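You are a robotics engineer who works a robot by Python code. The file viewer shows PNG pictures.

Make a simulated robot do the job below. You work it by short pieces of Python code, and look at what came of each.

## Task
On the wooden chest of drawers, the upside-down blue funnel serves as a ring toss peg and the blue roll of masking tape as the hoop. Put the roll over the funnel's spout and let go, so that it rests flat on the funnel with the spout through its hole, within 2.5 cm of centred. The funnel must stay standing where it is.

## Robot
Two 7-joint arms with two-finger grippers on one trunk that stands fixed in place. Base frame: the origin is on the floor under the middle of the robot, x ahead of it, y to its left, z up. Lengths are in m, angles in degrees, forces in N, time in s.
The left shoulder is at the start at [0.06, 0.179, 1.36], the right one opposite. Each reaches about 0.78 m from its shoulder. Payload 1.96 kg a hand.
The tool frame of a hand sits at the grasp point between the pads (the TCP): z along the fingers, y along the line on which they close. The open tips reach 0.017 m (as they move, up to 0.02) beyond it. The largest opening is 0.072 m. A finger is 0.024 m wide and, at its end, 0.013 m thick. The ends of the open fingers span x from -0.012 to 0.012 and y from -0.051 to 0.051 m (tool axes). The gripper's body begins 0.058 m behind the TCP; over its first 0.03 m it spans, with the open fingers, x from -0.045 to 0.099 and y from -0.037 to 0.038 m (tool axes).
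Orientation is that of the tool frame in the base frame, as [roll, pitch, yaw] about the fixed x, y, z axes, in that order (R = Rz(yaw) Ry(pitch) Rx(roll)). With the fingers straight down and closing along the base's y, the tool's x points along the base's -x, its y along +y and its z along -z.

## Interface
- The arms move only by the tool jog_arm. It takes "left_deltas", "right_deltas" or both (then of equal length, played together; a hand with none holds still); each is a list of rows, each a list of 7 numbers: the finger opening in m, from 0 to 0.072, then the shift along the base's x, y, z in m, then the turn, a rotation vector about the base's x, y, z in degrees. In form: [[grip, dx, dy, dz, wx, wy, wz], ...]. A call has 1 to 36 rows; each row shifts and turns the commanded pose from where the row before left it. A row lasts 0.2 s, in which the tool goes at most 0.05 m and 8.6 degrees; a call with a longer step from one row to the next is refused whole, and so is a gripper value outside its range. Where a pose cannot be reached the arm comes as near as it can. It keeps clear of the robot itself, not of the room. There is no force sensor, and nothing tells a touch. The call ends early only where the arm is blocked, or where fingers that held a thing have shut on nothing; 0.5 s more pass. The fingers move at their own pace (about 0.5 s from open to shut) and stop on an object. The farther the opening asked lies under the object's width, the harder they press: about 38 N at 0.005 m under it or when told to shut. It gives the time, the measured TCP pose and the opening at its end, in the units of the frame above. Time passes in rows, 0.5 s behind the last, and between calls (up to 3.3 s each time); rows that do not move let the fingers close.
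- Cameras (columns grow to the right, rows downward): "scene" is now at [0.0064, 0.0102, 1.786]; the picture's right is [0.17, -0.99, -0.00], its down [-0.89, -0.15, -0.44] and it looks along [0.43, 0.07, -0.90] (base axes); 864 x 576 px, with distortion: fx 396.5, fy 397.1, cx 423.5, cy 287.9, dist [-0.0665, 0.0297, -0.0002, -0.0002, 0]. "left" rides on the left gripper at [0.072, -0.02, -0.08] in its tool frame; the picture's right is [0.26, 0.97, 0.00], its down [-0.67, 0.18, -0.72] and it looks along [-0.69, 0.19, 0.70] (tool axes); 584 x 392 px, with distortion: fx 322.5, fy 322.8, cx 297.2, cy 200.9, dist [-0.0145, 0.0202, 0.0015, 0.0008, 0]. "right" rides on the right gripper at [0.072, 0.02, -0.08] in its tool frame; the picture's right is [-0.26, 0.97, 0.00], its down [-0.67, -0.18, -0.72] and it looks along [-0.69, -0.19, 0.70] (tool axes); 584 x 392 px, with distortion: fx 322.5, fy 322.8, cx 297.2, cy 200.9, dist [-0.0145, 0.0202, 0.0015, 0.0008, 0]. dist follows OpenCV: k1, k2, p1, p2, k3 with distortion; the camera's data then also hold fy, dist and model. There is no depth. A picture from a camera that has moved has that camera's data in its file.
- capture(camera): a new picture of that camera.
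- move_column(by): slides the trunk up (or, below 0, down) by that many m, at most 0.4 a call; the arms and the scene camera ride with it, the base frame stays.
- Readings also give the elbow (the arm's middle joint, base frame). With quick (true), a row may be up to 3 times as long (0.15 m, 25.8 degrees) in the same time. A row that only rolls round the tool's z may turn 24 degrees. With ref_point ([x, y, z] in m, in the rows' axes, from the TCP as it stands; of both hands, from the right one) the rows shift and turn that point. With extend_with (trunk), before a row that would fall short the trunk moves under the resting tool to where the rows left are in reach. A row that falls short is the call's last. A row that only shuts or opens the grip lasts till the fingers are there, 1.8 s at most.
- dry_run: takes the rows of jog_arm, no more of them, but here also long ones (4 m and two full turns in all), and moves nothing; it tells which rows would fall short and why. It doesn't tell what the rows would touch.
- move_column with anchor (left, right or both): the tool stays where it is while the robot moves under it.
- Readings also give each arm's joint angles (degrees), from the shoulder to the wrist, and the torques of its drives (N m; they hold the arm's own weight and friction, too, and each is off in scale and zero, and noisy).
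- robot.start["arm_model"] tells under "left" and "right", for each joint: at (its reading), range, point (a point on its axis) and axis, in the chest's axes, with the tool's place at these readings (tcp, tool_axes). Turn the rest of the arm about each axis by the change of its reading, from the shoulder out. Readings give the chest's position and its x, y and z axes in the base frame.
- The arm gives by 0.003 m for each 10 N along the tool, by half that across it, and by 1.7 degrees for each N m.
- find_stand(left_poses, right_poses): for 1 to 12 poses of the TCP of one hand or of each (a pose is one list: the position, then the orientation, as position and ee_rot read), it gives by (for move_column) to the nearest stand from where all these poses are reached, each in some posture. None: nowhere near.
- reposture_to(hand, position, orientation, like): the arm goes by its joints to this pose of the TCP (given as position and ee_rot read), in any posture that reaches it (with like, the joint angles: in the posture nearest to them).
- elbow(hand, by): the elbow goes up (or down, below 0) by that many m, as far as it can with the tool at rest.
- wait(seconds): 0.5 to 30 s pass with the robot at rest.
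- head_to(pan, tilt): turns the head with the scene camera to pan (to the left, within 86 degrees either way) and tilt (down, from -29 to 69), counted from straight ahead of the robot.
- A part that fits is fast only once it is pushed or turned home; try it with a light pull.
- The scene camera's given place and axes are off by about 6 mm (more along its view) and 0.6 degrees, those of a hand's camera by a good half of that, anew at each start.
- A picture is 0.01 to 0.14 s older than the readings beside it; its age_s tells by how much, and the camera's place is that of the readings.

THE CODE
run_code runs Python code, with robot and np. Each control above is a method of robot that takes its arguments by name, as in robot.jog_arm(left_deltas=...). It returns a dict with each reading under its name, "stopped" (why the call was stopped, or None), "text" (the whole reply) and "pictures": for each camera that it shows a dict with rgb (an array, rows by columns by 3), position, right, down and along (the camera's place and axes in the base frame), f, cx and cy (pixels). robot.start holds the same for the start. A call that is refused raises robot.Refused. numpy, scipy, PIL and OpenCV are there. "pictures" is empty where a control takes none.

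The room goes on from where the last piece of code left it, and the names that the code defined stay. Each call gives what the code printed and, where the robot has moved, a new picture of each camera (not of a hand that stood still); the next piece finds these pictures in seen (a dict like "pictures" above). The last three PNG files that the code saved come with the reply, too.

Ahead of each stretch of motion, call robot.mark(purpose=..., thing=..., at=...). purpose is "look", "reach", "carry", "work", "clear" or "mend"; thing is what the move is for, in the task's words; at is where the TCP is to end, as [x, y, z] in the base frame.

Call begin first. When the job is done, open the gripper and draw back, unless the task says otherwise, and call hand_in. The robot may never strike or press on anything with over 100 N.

Request:
begin()

```text
The code runs in /workdir/runs/start0.
time: 0.0
left_position: [0.3924, 0.0906, 1.2412]
left_ee_rot: [179.9, -0.1, -179.9]
left_opening: 0.0721
left_joint angles: [-12.7, 11.7, 2.2, 121.1, -0.6, 47.2, 15.3]
left_joint torques: [0.7, -8.32, -0.75, -6.79, 0.11, -0.03, -0.07]
left_elbow: [0.1453, 0.1588, 1.6155]
right_position: [0.3801, -0.2073, 1.2312]
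right_ee_rot: [-179.9, -0.1, 180.0]
right_opening: 0.0721
right_joint angles: [11.5, 9.4, 6.8, 126.7, -1.7, 44.0, -3.6]
right_joint torques: [0.67, -7.47, 0.02, -5.46, -0.04, 0.08, -0.1]
right_elbow: [0.1375, -0.1913, 1.6217]
trunk travel left (down, up): [-0.905, 0.085]
chest position: [0.0004, 0.0011, 1.3593]
chest axes: [[1.0, 0.0, -0.0014], [0.0, 1.0, 0.0003], [0.0014, -0.0003, 1.0]]
head pan, tilt: [9.6, 63.7]
at 0 s; pictures: scene, right, left
```

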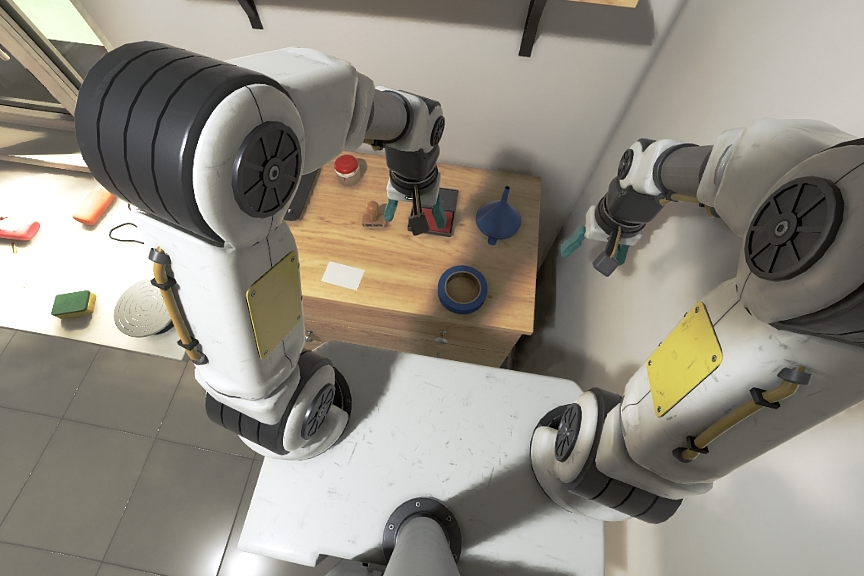

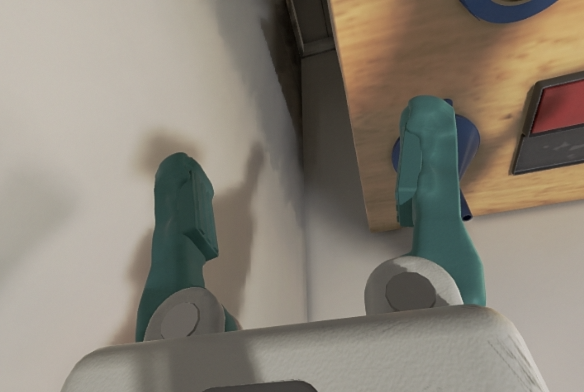

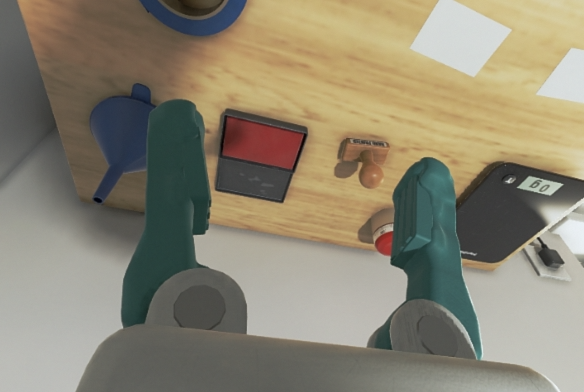

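```python
import cv2, json
from PIL import Image
S=robot.start
print(S.keys())
for k,p in S['pictures'].items():
    print(k,{a:(b if a!='rgb' else b.shape) for a,b in p.items()})
print(S['arm_model'])
def crop(p,box,s,name):
    im=Image.fromarray(p['rgb']).crop(box); im=im.resize((im.width*s,im.height*s),Image.BICUBIC); im.save(name)
P=S['pictures']
crop(P['scene'],(410,160,570,340),6,'a.png')
crop(P['left'],(50,0,280,230),4,'b.png')
crop(P['right'],(350,0,584,240),4,'c.png')
```

```text
dict_keys(['stopped', 'text', 'time', 'left_position', 'left_ee_rot', 'left_opening', 'left_joint angles', 'left_joint torques', 'left_elbow', 'right_position', 'right_ee_rot', 'right_opening', 'right_joint angles', 'right_joint torques', 'right_elbow', 'trunk travel left (down, up)', 'chest position', 'chest axes', 'head pan, tilt', 'pictures', 'arm_model'])
scene {'position': array([0.0064, 0.0102, 1.786 ]), 'right': array([ 1.660e-01, -9.861e-01, -5.000e-04]), 'down': array([-0.885 , -0.1487, -0.4412]), 'along': array([ 0.435 ,  0.0737, -0.8974]), 'f': 396.5, 'cx': 423.5, 'cy': 287.9, 'fy': 397.1, 'dist': array([-0.0665,  0.0297, -0.0002, -0.0002,  0.    ]), 'model': 'radial', 'age_s': 0.035, 'rgb': (576, 864, 3)}
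right {'position': array([ 0.3079, -0.1875,  1.3107]), 'right': array([0.2632, 0.9647, 0.    ]), 'down': array([ 0.6745, -0.1841,  0.715 ]), 'along': array([ 0.6898, -0.1881, -0.6992]), 'f': 322.5, 'cx': 297.2, 'cy': 200.9, 'fy': 322.8, 'dist': array([-0.0145,  0.0202,  0.0015,  0.0008,  0.    ]), 'model': 'radial', 'age_s': 0.032, 'rgb': (392, 584, 3)}
left {'position': array([0.32  , 0.0714, 1.3209]), 'right': array([-2.621e-01,  9.651e-01,  7.000e-04]), 'down': array([0.6747, 0.1827, 0.7152]), 'along': array([ 0.6901,  0.188 , -0.6989]), 'f': 322.5, 'cx': 297.2, 'cy': 200.9, 'fy': 322.8, 'dist': array([-0.0145,  0.0202,  0.0015,  0.0008,  0.    ]), 'model': 'radial', 'age_s': 0.021, 'rgb': (392, 584, 3)}
{'left': {'at': [-12.75, 11.71, 2.22, 121.08, -0.62, 47.2, 15.34], 'range': [[-129.0, 129.0], [-18.0, 155.0], [-147.0, 147.0], [2.0, 147.0], [-164.0, 164.0], [-115.0, 55.0], [-172.0, 172.0]], 'point': [[0.0582, 0.1789, -0.0996], [0.0581, 0.1789, 0.0004], [0.074, 0.1753, 0.0797], [0.1439, 0.1582, 0.2579], [0.2376, 0.1329, 0.2153], [0.3885, 0.0915, 0.071], [0.3886, 0.0915, 0.001]], 'axis': [[-0.0014, 0.0003, 1.0], [0.2206, 0.9754, 0.0], [-0.1965, 0.0445, -0.9795], [0.2575, 0.9663, -0.0078], [-0.7089, 0.1943, 0.678], [0.2645, 0.9644, 0.0001], [-0.0019, 0.0004, 1.0]], 'slides': [False, False, False, False, False, False, False], 'tcp': [0.3888, 0.0914, -0.117], 'tool_axes': [[-1.0, -0.0001, -0.0019], [-0.0001, 1.0, -0.0004], [0.0019, -0.0004, -1.0]]}, 'right': {'at': [11.5, 9.4, 6.79, 126.71, -1.65, 43.95, -3.62], 'range': [[-129.0, 129.0], [-18.0, 155.0], [-147.0, 147.0], [2.0, 147.0], [-164.0, 164.0], [-115.0, 55.0], [-172.0, 172.0]], 'point': [[0.0582, -0.1782, -0.0995], [0.0581, -0.1782, 0.0005], [0.071, -0.1808, 0.0804], [0.1349, -0.1896, 0.2613], [0.2292, -0.1966, 0.2134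], [0.3769, -0.2061, 0.0603], [0.377, -0.2062, -0.0097]], 'axis': [[0.0014, -0.0003, -1.0], [0.1994, 0.9799, 0.0], [0.1586, -0.0323, 0.9868], [0.0837, 0.9963, 0.0191], [0.6938, -0.0445, -0.7188], [0.063, 0.998, -0.0009], [0.0016, -0.001, -1.0]], 'slides': [False, False, False, False, False, False, False], 'tcp': [0.3772, -0.2063, -0.1277], 'tool_axes': [[-1.0, -0.0001, -0.0016], [-0.0001, 1.0, -0.001], [0.0016, -0.001, -1.0]]}}
at 0 s; pictures: a.png, b.png, c.png
```

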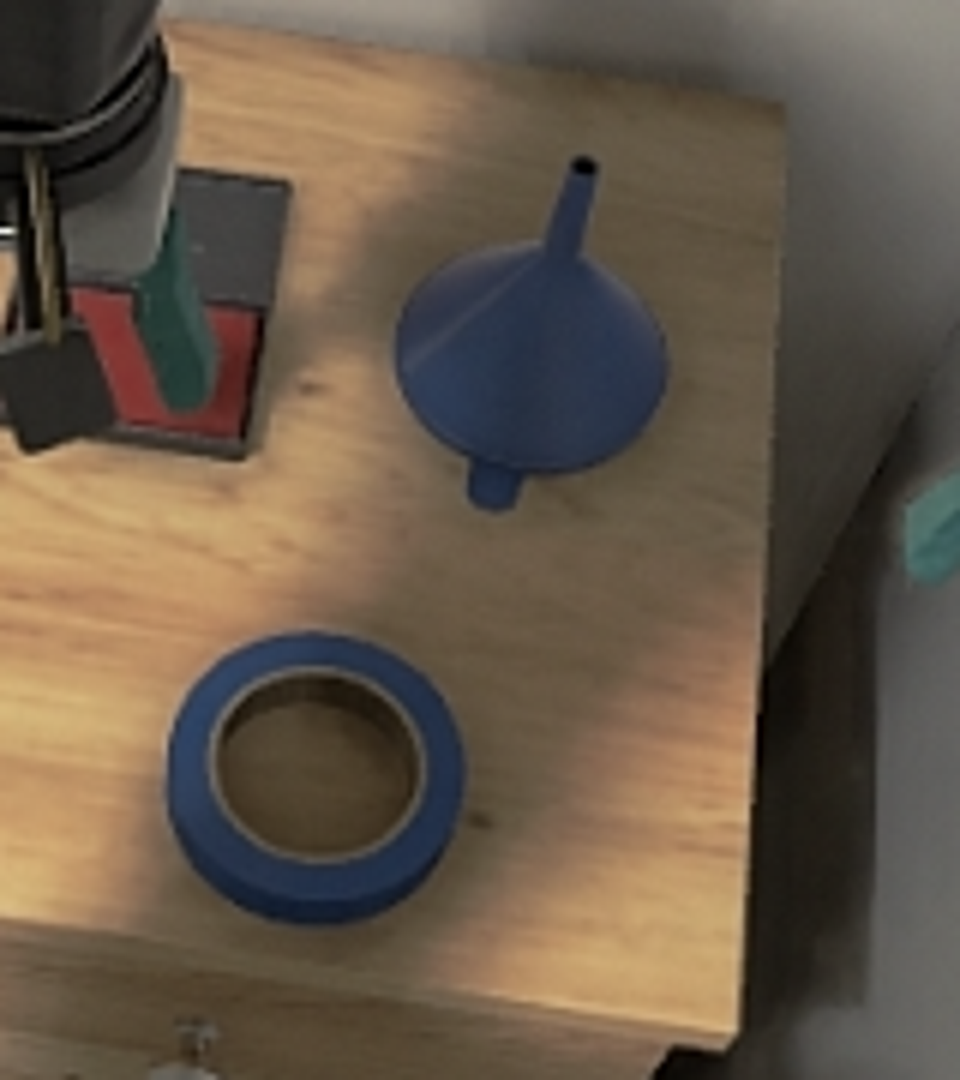

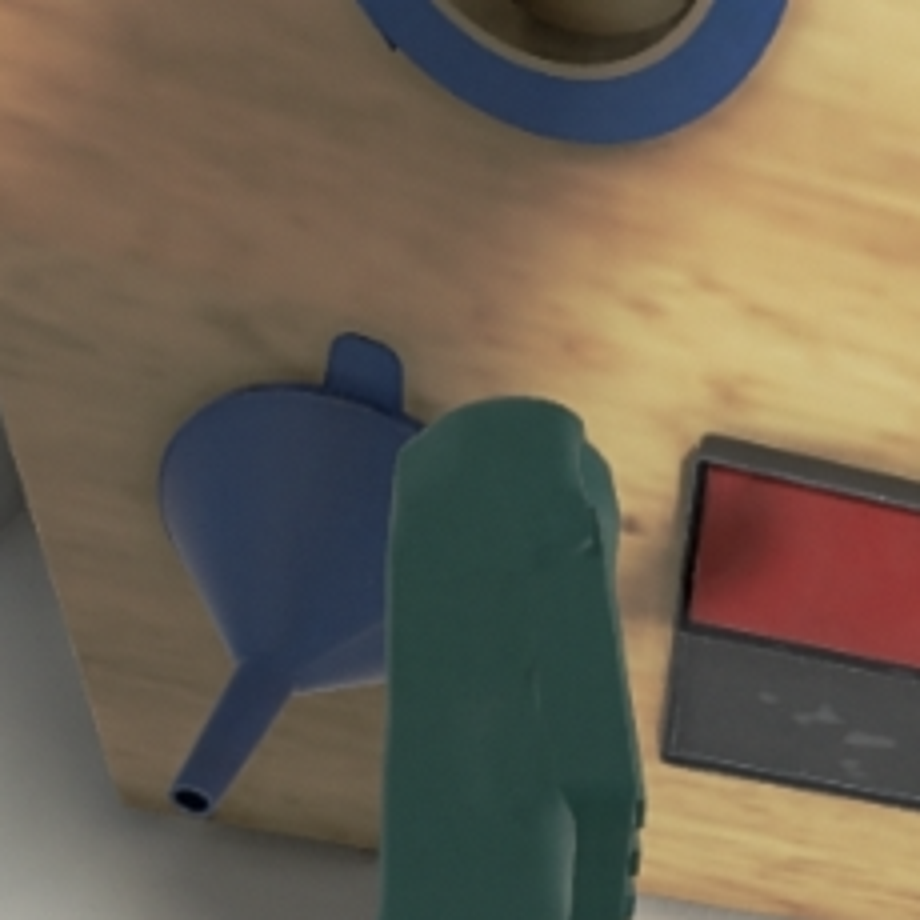

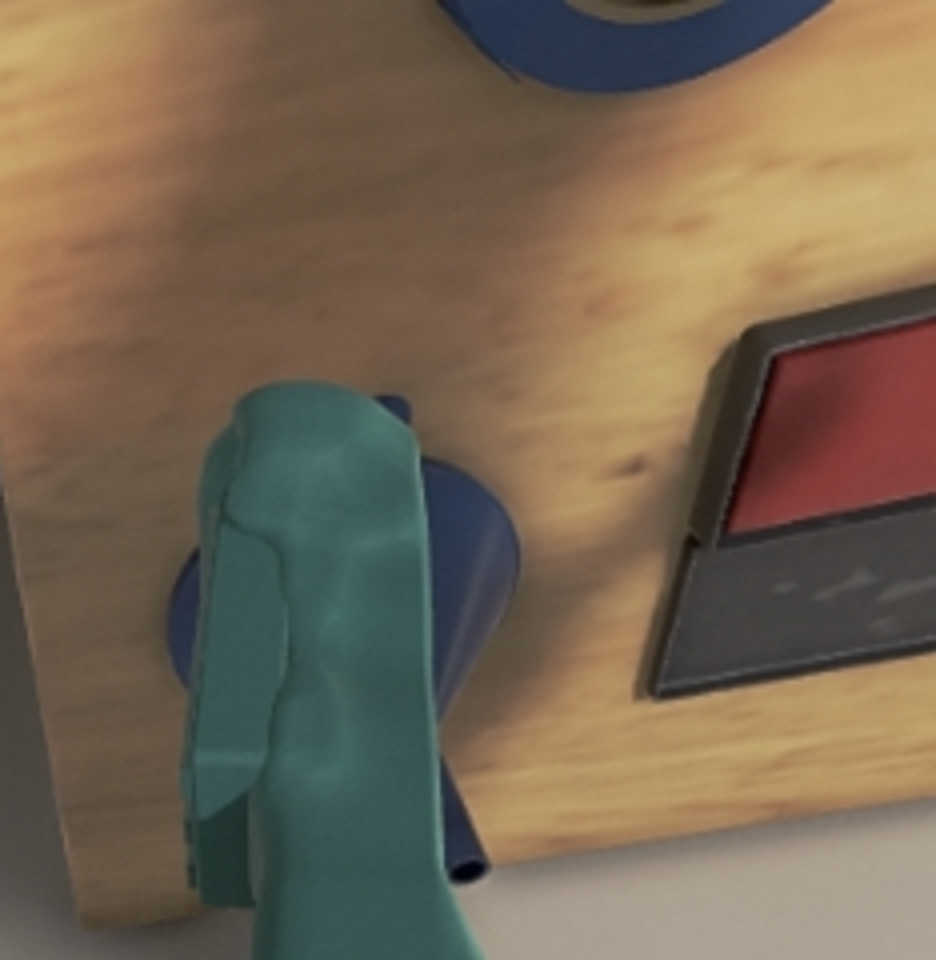

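```python
def K(p): return np.array([[p['f'],0,p['cx']],[0,p['fy'],p['cy']],[0,0,1.]])
def Rm(p): return np.array([p['right'],p['down'],p['along']]).T
def ray(p,uv):
    x=cv2.undistortPoints(np.array([[uv]],float),K(p),np.array(p['dist']))[0,0]
    d=Rm(p)@np.array([x[0],x[1],1]); return np.array(p['position']),d/np.linalg.norm(d)
def proj(p,X):
    X=np.atleast_2d(X); Xc=(X-p['position'])@np.linalg.inv(Rm(p)).T
    return cv2.projectPoints(Xc,np.zeros(3),np.zeros(3),K(p),np.array(p['dist']))[0][:,0]
def tri(obs):
    A=np.zeros((3,3));b=np.zeros(3);rs=[ray(p,uv) for p,uv in obs]
    for o,d in rs:
        M=np.eye(3)-np.outer(d,d);A+=M;b+=M@o
    X=np.linalg.solve(A,b)
    return X,[round(float(np.linalg.norm(np.cross(X-o,d))),4) for o,d in rs]
def onz(p,uv,z):
    o,d=ray(p,uv); return o+d*(z-o[2])/d[2]
cs=lambda x,y:(x/6+410-.5,y/6+160-.5)
cl=lambda x,y:(x/4+50-.5,y/4-.5)
cr=lambda x,y:(x/4+350-.5,y/4-.5)
np.set_printoptions(precision=4,suppress=True)
for n,a,b,c in [('tip',(584,166),(192,798),(467,869)),('knot',(308,387),(630,523),(632,465)),('corner',(786,103),(123,803),(82,928)),('inkback',(290,183),(668,760),(655,694))]:
    o=[(P['scene'],cs(*a)),(P['left'],cl(*b)),(P['right'],cr(*c))]
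    print(n,tri(o),tri(o[1:]))
```

```text
tip (array([ 0.6299, -0.0763,  1.069 ]), [0.0095, 0.0043, 0.0062]) (array([ 0.6209, -0.0753,  1.0702]), [0.0008, 0.0008])
knot (array([0.5973, 0.0162, 0.944 ]), [0.0113, 0.0052, 0.0061]) (array([0.5928, 0.0169, 0.9407]), [0.0004, 0.0004])
corner (array([ 0.8042, -0.184 ,  0.933 ]), [0.0099, 0.0047, 0.0073]) (array([ 0.7884, -0.1804,  0.9394]), [0.0015, 0.0015])
inkback (array([0.7044, 0.0396, 0.9461]), [0.0114, 0.0041, 0.0075]) (array([0.6964, 0.0403, 0.9462]), [0.0015, 0.0015])
at 0 s; pictures: none, as the robot has not moved
```

```python
from scipy.optimize import least_squares
from scipy.spatial.transform import Rotation as Rot
def circ(pts):
    pts=np.array(pts)[:,:2]
    A=np.c_[2*pts,np.ones(len(pts))]; s=np.linalg.lstsq(A,(pts**2).sum(1),rcond=None)[0]
    r=np.sqrt(s[2]+s[0]**2+s[1]**2); return s[:2],round(r,4),round(float(np.std(np.linalg.norm(pts-s[:2],axis=1))),4)
sc=P['scene']
for n,a,X in [('tip',(584,166),[0.6209,-0.0753,1.0702]),('knot',(308,387),[0.5928,0.0169,0.9407]),('corner',(786,103),[0.7884,-0.1804,0.9394]),('ink',(290,183),[0.6964,0.0403,0.9462])]:
    print(n,onz(sc,cs(*a),X[2])-X, proj(sc,np.array(X))-cs(*a))
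inner_s=[(216,762),(318,671),(421,766),(320,858),(247,697),(390,698),(392,831),(246,829)]
outer_s=[(168,765),(318,630),(466,768),(212,668),(424,670),(318,900)]
outer_l=[(380,20),(440,90),(520,131),(600,144),(680,126),(750,72),(787,5)]
inner_l=[(455,5),(510,46),(585,65),(650,47),(695,3)]
outer_r=[(455,5),(520,68),(600,93),(700,76),(780,37),(828,3)]
for z in (0.955,0.965,0.975,0.985):
    print(z)
    print(' s in',circ([onz(sc,cs(*a),z) for a in inner_s]),'out',circ([onz(sc,cs(*a),z) for a in outer_s]))
    print(' l in',circ([onz(P['left'],cl(*a),z) for a in inner_l]),'out',circ([onz(P['left'],cl(*a),z) for a in outer_l]))
    print(' r out',circ([onz(P['right'],cr(*a),z) for a in outer_r]))
fun_s=[(396,355),(415,418),(470,459),(545,474),(615,452),(660,400),(667,360),(645,298),(420,290),(470,252)]
fun_l=[(161,485),(180,430),(230,392),(290,383),(360,396),(420,423)]
fun_r=[(425,457),(480,480),(515,525),(521,560),(168,615),(180,570),(175,660)]
for z in(0.94,0.945):
    print(circ([onz(sc,cs(*a),z) for a in fun_s]),circ([onz(P['left'],cl(*a),z) for a in fun_l]),circ([onz(P['right'],cr(*a),z) for a in fun_r]))
```

```text
tip [ 0.0205 -0.003   0.    ] [[-1.9194  6.6844]]
knot [ 0.0206 -0.002   0.    ] [[-1.7584  6.4449]]
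corner [ 0.0233 -0.0047  0.    ] [[-1.9545  6.1335]]
ink [ 0.0223 -0.0037  0.    ] [[-2.4387  6.2696]]
0.955
 s in (array([ 0.4277, -0.0113]), np.float64(0.0403), 0.0005) out (array([ 0.4284, -0.0111]), np.float64(0.0586), 0.0007)
 l in (array([ 0.408, -0.012]), np.float64(0.0396), 0.0001) out (array([ 0.4087, -0.0117]), np.float64(0.0582), 0.0007)
 r out (array([ 0.4059, -0.0014]), np.float64(0.0609), 0.0004)
0.965
 s in (array([ 0.4226, -0.0111]), np.float64(0.0398), 0.0005) out (array([ 0.4234, -0.0109]), np.float64(0.0579), 0.0007)
 l in (array([ 0.4056, -0.0098]), np.float64(0.0385), 0.0001) out (array([ 0.4063, -0.0094]), np.float64(0.0566), 0.0007)
 r out (array([ 0.4031, -0.0066]), np.float64(0.0592), 0.0004)
0.975
 s in (array([ 0.4176, -0.0108]), np.float64(0.0394), 0.0005) out (array([ 0.4183, -0.0106]), np.float64(0.0571), 0.0006)
 l in (array([ 0.4032, -0.0075]), np.float64(0.0375), 0.0001) out (array([ 0.4039, -0.0072]), np.float64(0.055), 0.0007)
 r out (array([ 0.4004, -0.0119]), np.float64(0.0575), 0.0004)
0.985
 s in (array([ 0.4125, -0.0105]), np.float64(0.0389), 0.0005) out (array([ 0.4132, -0.0104]), np.float64(0.0564), 0.0006)
 l in (array([ 0.4008, -0.0052]), np.float64(0.0364), 0.0001) out (array([ 0.4014, -0.0049]), np.float64(0.0535), 0.0007)
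 r out (array([ 0.3976, -0.0171]), np.float64(0.0557), 0.0004)
(array([ 0.6463, -0.0788]), np.float64(0.0601), 0.0014) (array([ 0.6285, -0.0767]), np.float64(0.0611), 0.0003) (array([ 0.6254, -0.073 ]), np.float64(0.0595), 0.0008)
(array([ 0.6426, -0.0782]), np.float64(0.0598), 0.0014) (array([ 0.6245, -0.0748]), np.float64(0.0603), 0.0003) (array([ 0.6211, -0.0745]), np.float64(0.0587), 0.0007)
at 0 s; pictures: none, as the robot has not moved
```

```python
# correct the scene camera by a small rotation, against the hand cameras
pts=[((584,166),[0.6209,-0.0753,1.0702]),((308,387),[0.5928,0.0169,0.9407]),((786,103),[0.7884,-0.1804,0.9394]),((290,183),[0.6964,0.0403,0.9462])]
def adj(p,w,t=(0,0,0)):
    q=dict(p);R=Rot.from_rotvec(w).as_matrix()
    for k in('right','down','along'): q[k]=R@p[k]
    q['position']=p['position']+np.array(t); return q
r=least_squares(lambda v:np.r_[np.concatenate([(proj(adj(sc,v[:3],v[3:]),np.array(X))[0]-cs(*a)) for a,X in pts]),v[:3]/0.008,v[3:]/0.005],np.zeros(6))
print(np.degrees(r.x[:3]),r.x[3:]); scv=r.x; sc2=adj(sc,r.x[:3],r.x[3:])
for n,uv in [('front right',(533,333)),('back right',(541,177)),('front left',(303,296)),('back left',(360,155))]:
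    print(n,onz(sc2,uv,0.94))
print('neck',tri([(sc2,cs(563,255)),(P['left'],cl(266,675))]))
# wall corner line (vertical)
for p,uv in [(sc2,(686,0)),(sc2,(600,160)),(sc2,(562,225)),(P['right'],(303,150)),(P['right'],(308,300))]:
    o,d=ray(p,uv); print([ (o+d*(x-o[0])/d[0]) for x in (0.78,0.82)])
# shelf bracket
for uv in [(524,56),(536,5),(636,6),(570,0),(258,28)]:
    o,d=ray(sc2,uv); print(uv,[ (o+d*(x-o[0])/d[0]) for x in (0.62,0.7,0.82,0.86)])
crop(sc,(540,120,700,300),6,'a.png')
crop(P['right'],(120,80,500,350),3,'b.png')
crop(sc,(360,80,480,250),6,'c.png')
```

```text
[0.0676 0.6408 0.0857] [-0.004   0.0005 -0.0022]
front right [ 0.3299 -0.1803  0.94  ]
back right [ 0.7864 -0.1812  0.94  ]
front left [0.332  0.3572 0.94  ]
back left [0.7816 0.3289 0.94  ]
neck (array([ 0.6208, -0.0759,  1.0179]), [0.0007, 0.0007])
[array([ 0.78  , -0.3043,  1.4111]), array([ 0.82  , -0.3205,  1.3919])]
[array([ 0.78  , -0.3058,  1.0359]), array([ 0.82  , -0.322 ,  0.9974])]
[array([ 0.78  , -0.2977,  0.7475]), array([ 0.82  , -0.3136,  0.6942])]
[array([ 0.78  , -0.3013,  0.6588]), array([ 0.82  , -0.3109,  0.6035])]
[array([ 0.78  , -0.2982,  1.0606]), array([ 0.82  , -0.3076,  1.0394])]
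(524, 56) [array([ 0.62  , -0.0455,  1.3852]), array([ 0.7   , -0.0528,  1.3336]), array([ 0.82  , -0.0638,  1.2562]), array([ 0.86  , -0.0674,  1.2303])]
(536, 5) [array([ 0.62  , -0.0459,  1.4624]), array([ 0.7   , -0.0532,  1.4208]), array([ 0.82  , -0.0642,  1.3584]), array([ 0.86  , -0.0679,  1.3376])]
(636, 6) [array([ 0.62  , -0.1802,  1.4746]), array([ 0.7   , -0.2049,  1.4346]), array([ 0.82  , -0.242 ,  1.3745]), array([ 0.86  , -0.2544,  1.3545])]
(570, 0) [array([ 0.62  , -0.0904,  1.4735]), array([ 0.7   , -0.1035,  1.4333]), array([ 0.82  , -0.1232,  1.373 ]), array([ 0.86  , -0.1297,  1.3529])]
(258, 28) [array([0.62  , 0.3998, 1.3888]), array([0.7   , 0.4502, 1.3376]), array([0.82  , 0.5258, 1.2608]), array([0.86  , 0.551 , 1.2352])]
at 0 s; pictures: a.png, b.png, c.png
```

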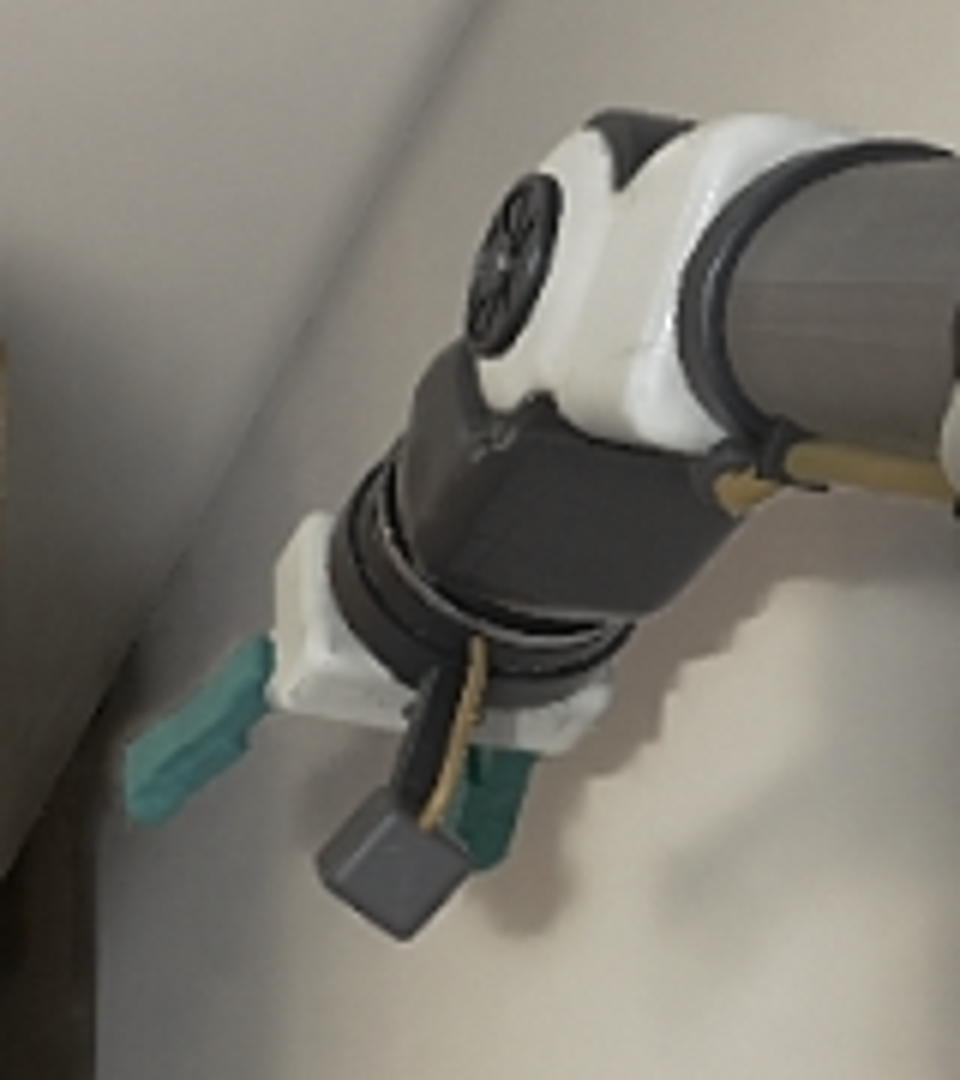

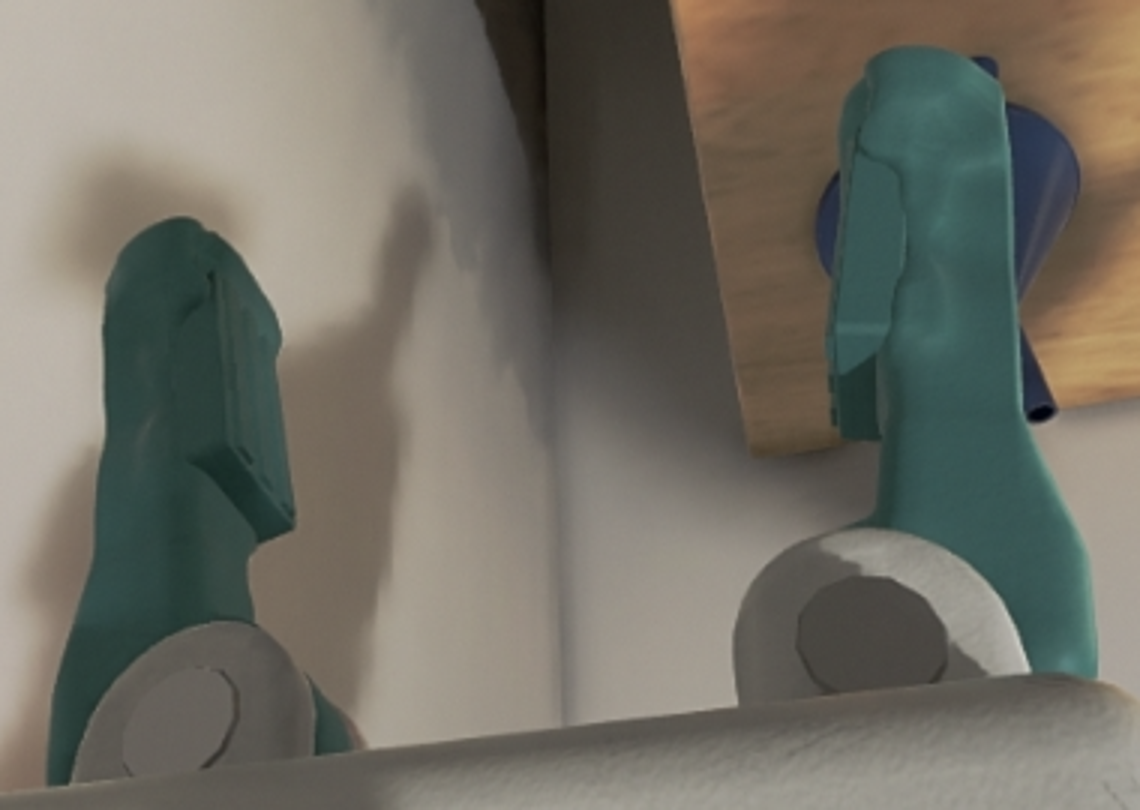

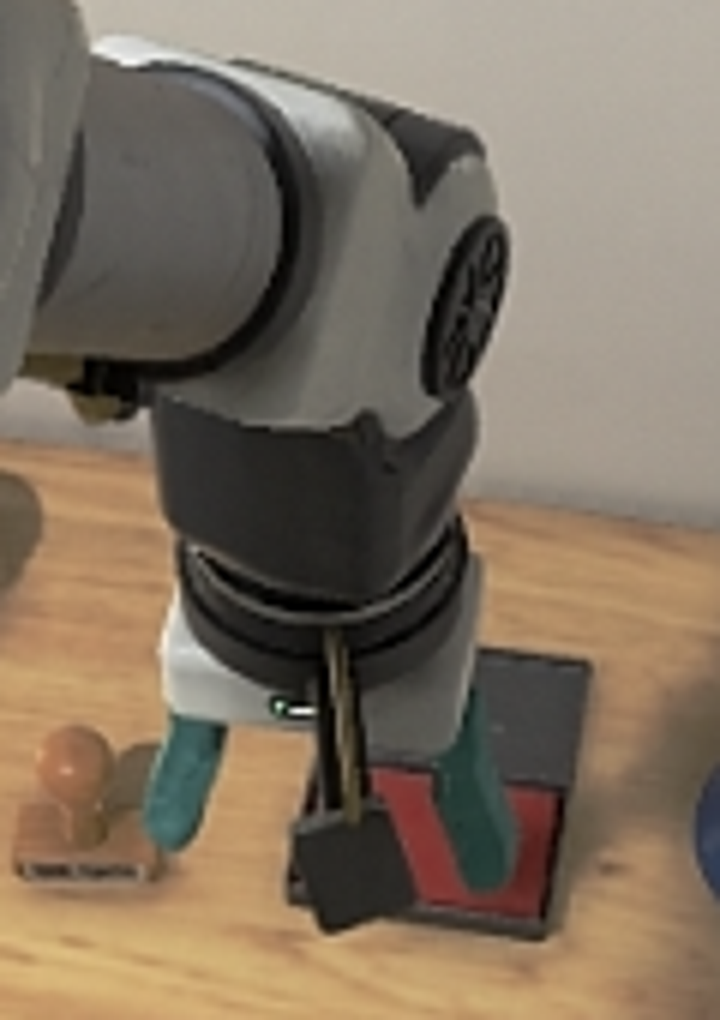

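```python
def pose(r,h): return np.array(r[h+'_position']),Rot.from_euler('xyz',r[h+'_ee_rot'],degrees=True).as_matrix()
def ortho(p,O,ex,ey,w,h,s):
    u,v=np.meshgrid((np.arange(w)-w/2)*s,(np.arange(h)-h/2)*s)
    X=O+u.reshape(-1,1)*ex+v.reshape(-1,1)*ey
    uv=proj(p,X).astype(np.float32).reshape(h,w,2)
    im=cv2.remap(p['rgb'],uv[...,0],uv[...,1],cv2.INTER_CUBIC)
    im=np.clip(im*1.6,0,255).astype(np.uint8)
    st=int(round(0.01/s))
    for i in range(w//2%st,w,st): im[::4,i]=(255,255,0) if i==w//2 else 255
    for i in range(h//2%st,h,st): im[i,::4]=(255,255,0) if i==h//2 else 255
    return im
t,R=pose(S,'left')
a=ortho(P['left'],t+R@[0,0.036,0],R[:,0],R[:,2],400,800,0.000125)
b=ortho(P['left'],t+R@[0.008,-0.036,0],R[:,1],R[:,2],600,800,0.000125)
Image.fromarray(np.hstack([a,b])).save('a.png')
R0=Rot.from_euler('xyz',[180,0,180],degrees=True)
def ori(yaw,lean): return Rot.from_euler('z',yaw,degrees=True)*Rot.from_euler('y',-lean,degrees=True)*R0
C=np.array([0.404,-0.009]);F=np.array([0.622,-0.075])
for yaw,lean in [(0,0),(0,15),(0,25),(30,0),(30,15),(45,0),(60,0),(45,10)]:
    o=ori(yaw,lean);u=o.as_matrix()[:2,1];e=list(o.as_euler('xyz',degrees=True))
    ps=[[*(C+0.048*u),0.975]+e,[*(C+0.048*u),1.1]+e,[*(F+0.048*u),1.125]+e,[*(F+0.048*u),1.015]+e]
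    print(yaw,lean,robot.find_stand(left_poses=[[float(x) for x in p] for p in ps])['text'])
```

```text
0 0 by: None
0 15 by: -0.1
0 25 by: -0.1
30 0 by: None
30 15 by: -0.1
45 0 by: None
60 0 by: None
45 10 by: None
at 0 s; pictures: scene, a.png
```

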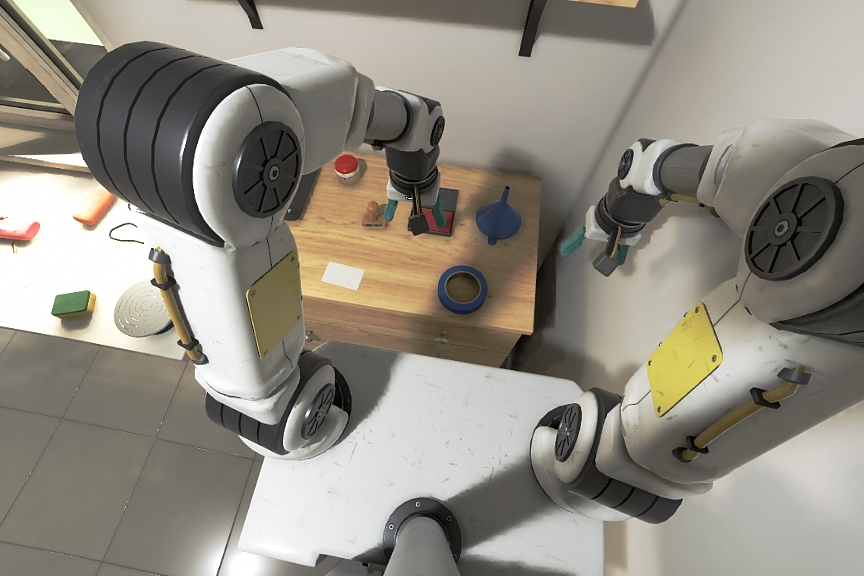

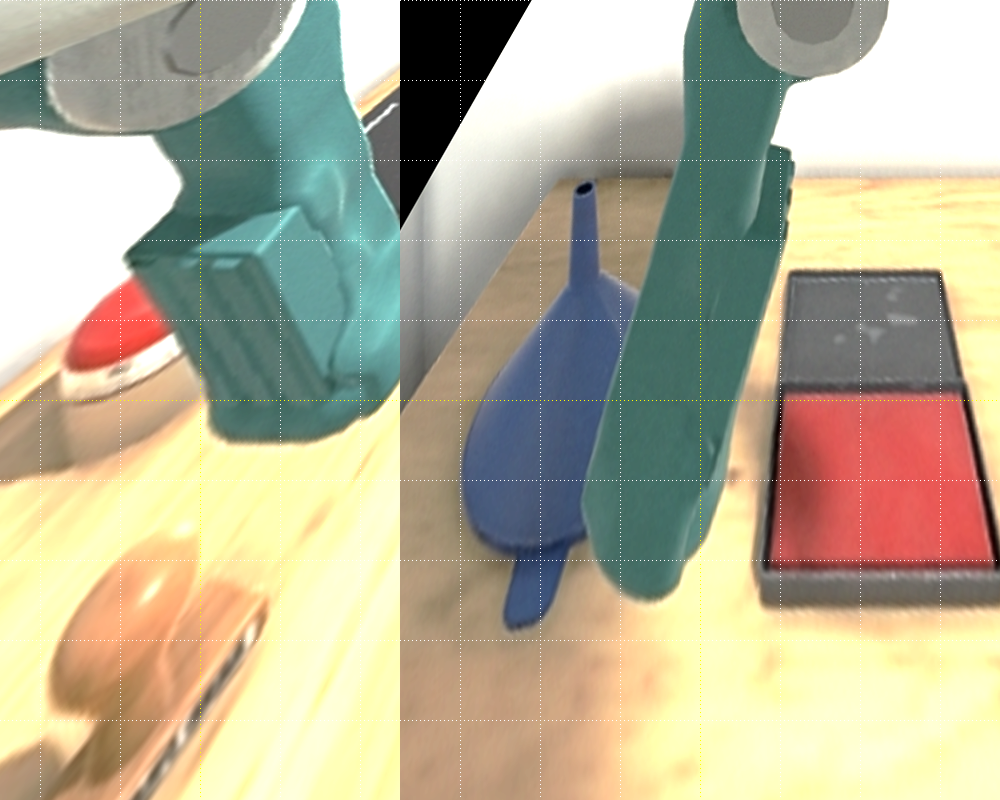

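```python
def rows_between(p0,R0_,wps):
    rows=[];p=np.array(p0);Rc=R0_
    for g,q,Rn in wps:
        q=np.array(q);rows.append([float(g),*map(float,q-p),*map(float,(Rn*Rc.inv()).as_rotvec(degrees=True))]);p=q;Rc=Rn
    return rows
for h,sg,opts in [('left',1,[(0,15),(0,20),(0,25),(0,30),(-15,25),(20,20),(0,35)]),('right',-1,[(0,0),(0,10),(-30,0),(-45,0),(-80,0)])]:
  t,R=pose(S,h)
  for yaw,lean in opts:
    o=ori(yaw,lean);u=sg*o.as_matrix()[:2,1]
    W=[(0.04,[*(C+0.048*u),1.03],o),(0.04,[*(C+0.048*u),0.975],o),(0.04,[*(C+0.048*u+[0.05,0]),1.1],o),(0.04,[*(F+0.048*u),1.12],o),(0.04,[*(F+0.048*u),1.012],o)]
    r=robot.dry_run(**{h+'_deltas':rows_between(t,Rot.from_matrix(R),W)})
    print(h,yaw,lean,r['text'])
```

```text
left 0 15 every row is in reach
left 0 20 every row is in reach
left 0 25 every row is in reach
left 0 30 every row is in reach
left -15 25 every row is in reach
left 20 20 every row is in reach
left 0 35 every row is in reach
right 0 0 right hand would fall short: row 4, 5 (row 4: joint 6 at its end (1 is at the shoulder); short by 0.036 m and 0.0 degrees; another posture of the arm reaches the last pose; with extend_with the robot looks for a place from which the rows are in reach)
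right 0 10 every row is in reach
right -30 0 right hand would fall short: row 5 (row 5: joint 6 at its end (1 is at the shoulder); short by 0.108 m and 1.0 degrees; another posture of the arm reaches the last pose; with extend_with the robot looks for a place from which the rows are in reach)
right -45 0 every row is in reach
right -80 0 every row is in reach
at 0 s; pictures: scene
```

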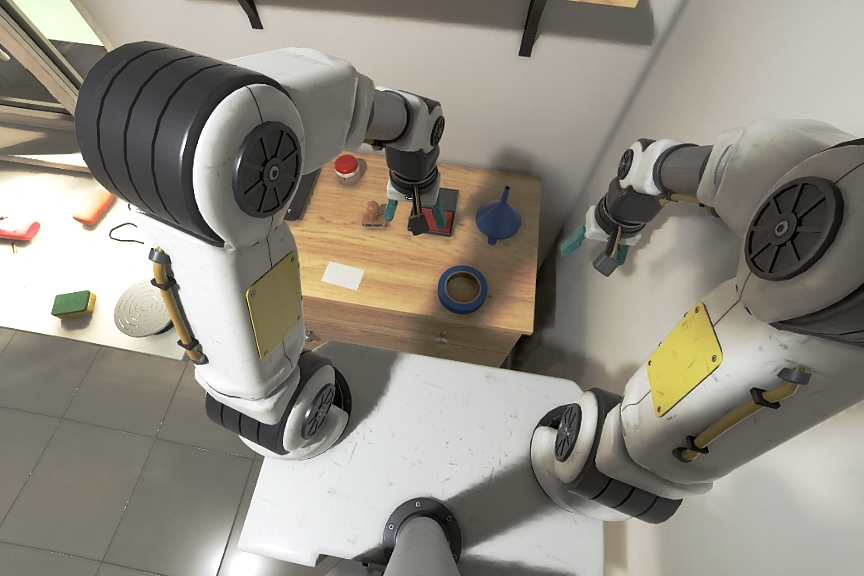

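```python
from scipy.interpolate import CubicSpline
cmd_p,cR=pose(S,'left');cmd_R=Rot.from_matrix(cR);cmd_g=0.072
def bez(Pn,s):
    Pn=[np.array(p,float) for p in Pn]
    while len(Pn)>1: Pn=[a*(1-s)+b*s for a,b in zip(Pn[:-1],Pn[1:])]
    return Pn[0]
def plan(ctrl,n,Rn=None,g=None):
    Rn=cmd_R if Rn is None else Rn; g=cmd_g if g is None else g
    dense=np.array([bez([cmd_p]+list(ctrl),s) for s in np.linspace(0,1,400)])
    L=np.r_[0,np.cumsum(np.linalg.norm(np.diff(dense,axis=0),axis=1))]
    w=(Rn*cmd_R.inv()).as_rotvec();W=[]
    for i in range(1,n+1):
        s=i/n;s=3*s*s-2*s**3
        W.append((g,[np.interp(s*L[-1],L,dense[:,k]) for k in range(3)],Rot.from_rotvec(w*s)*cmd_R))
    return W
def go(W):
    global cmd_p,cmd_R,cmd_g,last
    last=robot.jog_arm(left_deltas=rows_between(cmd_p,cmd_R,W))
    cmd_g,cmd_p,cmd_R=W[-1][0],np.array(W[-1][1]),W[-1][2]
    print(last['stopped'],cmd_p);print(last['text']);return last
O=ori(0,20);zt=O.as_matrix()[:,2]
G=np.array([0.399,0.039,0.972]);pre=G-0.06*zt
robot.mark(purpose='reach',thing='blue roll of masking tape',at=G.tolist())
r1=go(plan([pre],10,O,0.042))
```

```text
None [0.3785 0.039  1.0284]
time: 3.0
left_position: [0.3779, 0.0363, 1.0296]
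left_ee_rot: [-179.9, 19.8, -180.0]
left_opening: 0.0418
left_joint angles: [-47.3, 50.0, -17.1, 126.5, -5.3, -11.5, 43.4]
left_joint torques: [0.19, -10.41, -2.49, -1.96, 0.19, -0.46, -0.07]
left_elbow: [0.2215, 0.0199, 1.5053]
right_position: [0.3802, -0.2074, 1.2313]
right_ee_rot: [-179.9, -0.1, 180.0]
right_opening: 0.0721
right_joint angles: [11.5, 9.4, 6.8, 126.7, -1.6, 44.1, -3.6]
right_joint torques: [0.91, -7.48, 0.08, -5.38, -0.06, 0.12, -0.08]
right_elbow: [0.1375, -0.1913, 1.6217]
left joints allow a turn about the tool's z of: [160.0, -280.0]
trunk travel left (down, up): [-0.905, 0.085]
chest position: [0.0024, -0.0012, 1.3586]
chest axes: [[1.0, 0.0, -0.0015], [0.0, 1.0, 0.0007], [0.0015, -0.0007, 1.0]]
head pan, tilt: [9.6, 63.7]
at 3 s; pictures: scene, left
```

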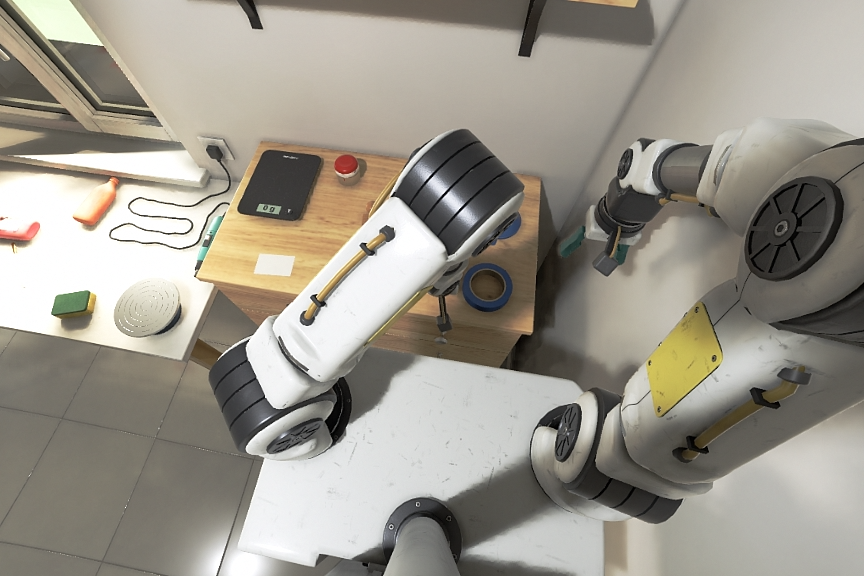

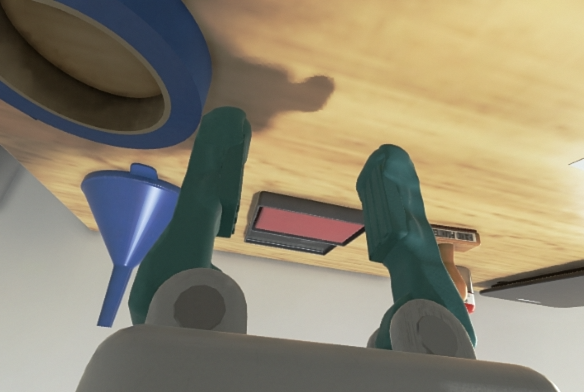

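```python
P1=dict(seen)
c=robot.capture(camera='left')['pictures']['left']
print(np.abs(c['rgb'].astype(int)-P1['left']['rgb']).mean(), P1['left']['position'],c['position'],P1['scene']['position'])
P1['left']=c
crop(P1['scene'],(410,160,570,340),6,'a.png')
crop(c,(0,0,260,180),4,'b.png')
crop(c,(60,150,210,340),6,'c.png')
```

```text
1.2435700307520268 [0.2822 0.0182 1.0794] [0.2822 0.0182 1.0794] [0.0066 0.0094 1.786 ]
at 3 s; pictures: a.png, b.png, c.png
```

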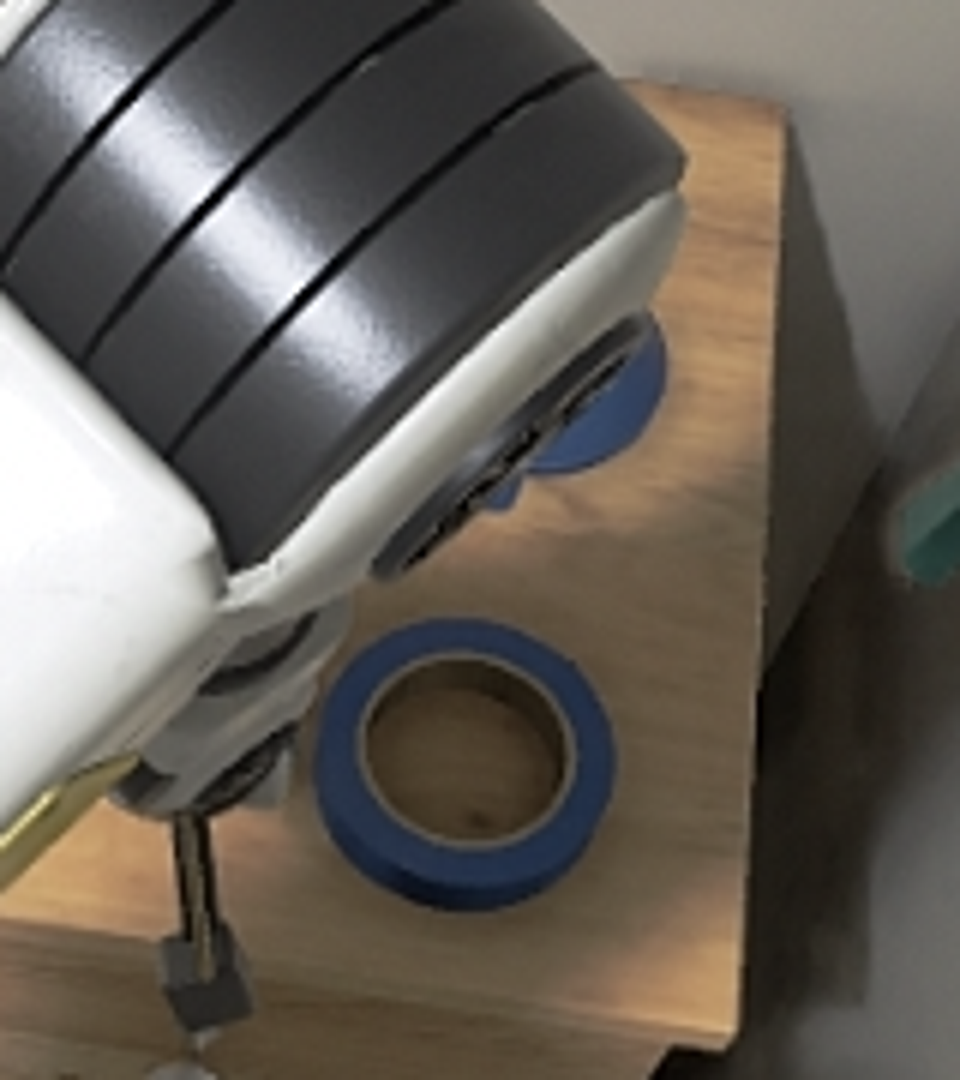

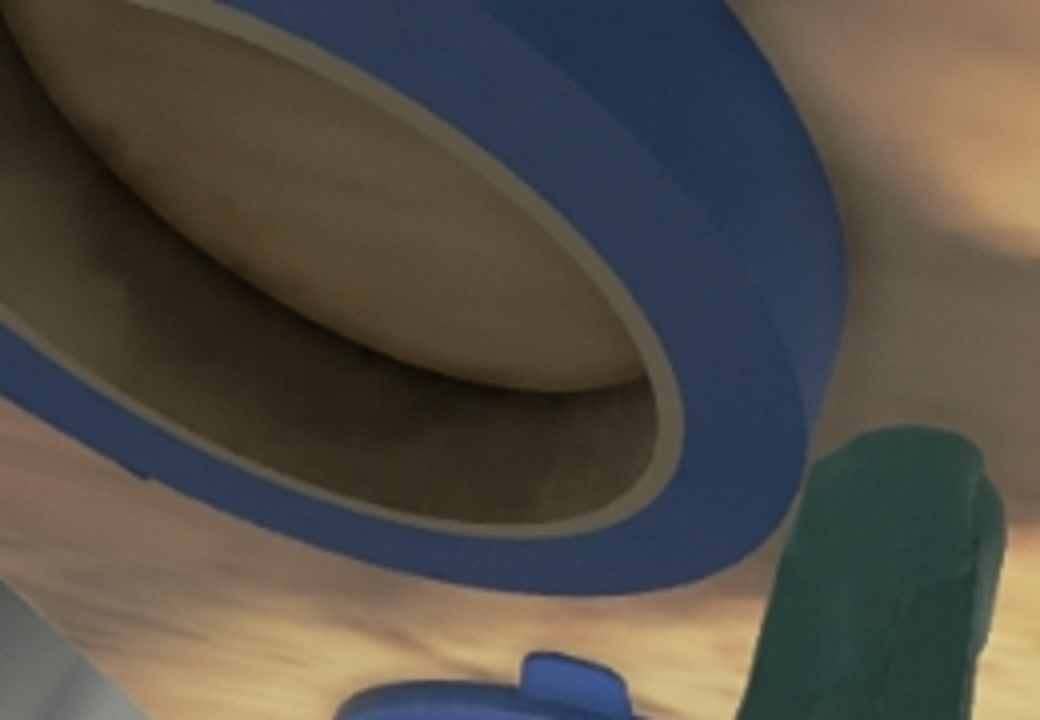

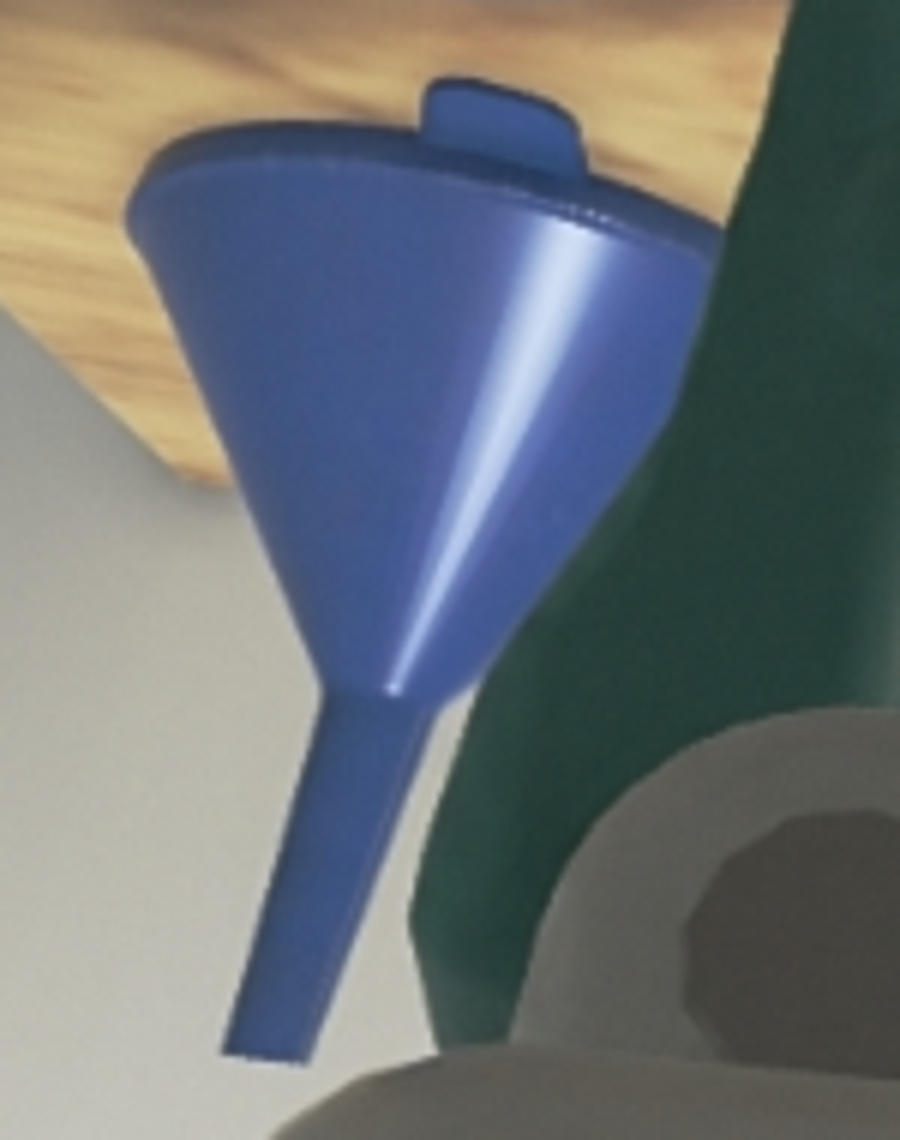

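```python
def cadj(p,v):
    q=dict(p);R=Rm(p);R2=R@Rot.from_rotvec(v[:3]).as_matrix()
    q['right'],q['down'],q['along']=R2.T; q['position']=p['position']+R@v[3:6]; return q
th=np.linspace(0,2*np.pi,361)
def cpts(c,z,r): return np.c_[c[0]+r*np.cos(th),c[1]+r*np.sin(th),np.full_like(th,z)]
def cres(p,X,uvs):
    q=proj(p,X);out=[]
    for uv in uvs:
        m=(q[:-1]+q[1:])/2;i=np.argmin(((m-uv)**2).sum(1));d=q[i+1]-q[i];d/=np.linalg.norm(d);e=np.array(uv)-q[i]
        out.append(d[0]*e[1]-d[1]*e[0])
    return np.array(out)
b1=lambda x,y:(x/4-.5,y/4-.5)
c1=lambda x,y:(x/6+60-.5,y/6+150-.5)
M=lambda f,L:[f(*a) for a in L]
in_top1=M(b1,[(135,3),(250,47),(350,96),(450,157),(540,228),(610,305),(650,380),(657,430),(630,482),(570,516),(500,525),(400,513),(300,482),(200,434),(100,373),(5,303)])
in_bot1=M(b1,[(15,45),(80,140),(160,218),(260,289),(360,343),(460,381),(560,393),(635,378)])
out_top1=M(b1,[(490,10),(600,100),(700,210),(770,310),(808,440),(790,515),(720,573),(600,598),(480,588),(350,558),(230,515),(60,431)])
out_bot1=M(b1,[(730,3),(785,85),(825,170),(848,260)])
in_s1=M(cs,[(364,745),(465,657),(570,752),(470,842),(393,684),(538,684),(541,817),(395,813)])
out_s1=M(cs,[(316,750),(462,617),(615,755),(359,656),(572,657)])
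fun1=M(c1,[(160,149),(200,129),(260,120),(340,122),(410,130),(600,178),(660,202),(715,230)])
names='zt cx0 cy0 cx1 cy1 ztop Ri Ro fx fy ztip zneck Rf kx ky qx qy'.split()
x0=np.r_[0.94,0.404,-0.009,0.42,-0.065,0.966,0.038,0.0575,0.622,-0.075,1.07,1.018,0.06,0.593,0.017,0.788,-0.18,np.zeros(18)]
def res(x,extra=None):
    zt_,cx0,cy0,cx1,cy1,ztop,Ri,Ro,fx,fy,ztip,zn,Rf,kx,ky,qx,qy=x[:17]
    vl,vr,vs=x[17:23],x[23:29],x[29:35]
    L0,L1,R_,S0,S1=cadj(P['left'],vl),cadj(P1['left'],vl),cadj(P['right'],vr),cadj(P['scene'],vs),cadj(P1['scene'],vs)
    o=[]
    for X,a,b,c in [([fx,fy,ztip],(584,166),(192,798),(467,869)),([kx,ky,zt_],(308,387),(630,523),(632,465)),([qx,qy,zt_],(786,103),(123,803),(82,928))]:
        X=np.array(X);o+=[proj(S0,X)[0]-cs(*a),proj(L0,X)[0]-cl(*b),proj(R_,X)[0]-cr(*c)]
    o+=[proj(L1,np.array([fx,fy,ztip]))[0]-c1(266,1056),proj(L1,np.array([fx,fy,zn]))[0]-c1(381,697),proj(L0,np.array([fx,fy,zn]))[0]-cl(266,675),(proj(L1,np.array([qx,qy,zt_]))[0]-c1(183,483))]
    o+=[cres(S0,cpts((cx0,cy0),ztop,Ri),M(cs,inner_s))*.5,cres(S0,cpts((cx0,cy0),ztop,Ro),M(cs,outer_s))*.5,cres(L0,cpts((cx0,cy0),ztop,Ri),M(cl,inner_l)),cres(L0,cpts((cx0,cy0),ztop,Ro),M(cl,outer_l[1:])),cres(R_,cpts((cx0,cy0),ztop,Ro),M(cr,outer_r[2:]))]
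    o+=[cres(L1,cpts((cx1,cy1),ztop,Ri),in_top1),cres(L1,cpts((cx1,cy1),zt_,Ri),in_bot1),cres(L1,cpts((cx1,cy1),ztop,Ro),out_top1),cres(L1,cpts((cx1,cy1),zt_,Ro),out_bot1),cres(S1,cpts((cx1,cy1),ztop,Ri),in_s1)*.5,cres(S1,cpts((cx1,cy1),ztop,Ro),out_s1)*.5]
    o+=[cres(L1,cpts((fx,fy),zt_,Rf),fun1),cres(L0,cpts((fx,fy),zt_,Rf),M(cl,fun_l[1:])),cres(S0,cpts((fx,fy),zt_,Rf),M(cs,fun_s[:6]))*.5]
    o+=[vl[:3]/0.008,vl[3:]/0.005,vr[:3]/0.008,vr[3:]/0.005,vs[:3]/0.014,vs[3:]/0.009]
    return np.concatenate(o)
f=least_squares(res,x0,x_scale=0.01);sd=np.sqrt(np.diag(np.linalg.inv(f.jac.T@f.jac)))*0.5
for n,v,s in zip(names,f.x,sd):print(n,round(v,4),round(s,4))
print(f.x[17:].reshape(3,6),np.std(f.fun),np.abs(f.fun).max())
E=dict(zip(names,f.x));vl=f.x[17:23];vr=f.x[23:29];vs=f.x[29:35]
L1=cadj(P1['left'],vl);t,R=pose(r1,'left')
a=ortho(L1,t+R@[0,0.021,0],R[:,0],R[:,2],400,800,0.000125)
b=ortho(L1,t+R@[0.008,0,0],R[:,1],R[:,2],900,800,0.000125)
Image.fromarray(np.hstack([a,b])).save('a.png')
Fc=np.array([E['fx'],E['fy'],1.0]);d=Fc-L1['position'];d[2]=0;d/=np.linalg.norm(d)
Image.fromarray(ortho(L1,Fc,np.array([d[1],-d[0],0]),np.array([0,0,-1.]),800,900,0.0002)).save('b.png')
```

```text
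zt 0.9511 0.0013
cx0 0.4039 0.0014
cy0 -0.0087 0.0019
cx1 0.419 0.0014
cy1 -0.0635 0.0018
ztop 0.9758 0.0014
Ri 0.0379 0.0002
Ro 0.0565 0.0002
fx 0.6185 0.0013
fy -0.0742 0.002
ztip 1.0757 0.0015
zneck 1.0229 0.0015
Rf 0.0569 0.0005
kx 0.5885 0.0014
ky 0.0167 0.0021
qx 0.7796 0.0018
qy -0.1761 0.0023
[[-0.0013 -0.002   0.0007 -0.0005  0.001   0.0001]
 [-0.003   0.0064  0.0002  0.0004  0.0019 -0.0014]
 [-0.0094 -0.0037 -0.0003 -0.0001  0.0033  0.0039]] 0.3295997777307871 0.9122377213749593
at 3 s; pictures: a.png, b.png
```

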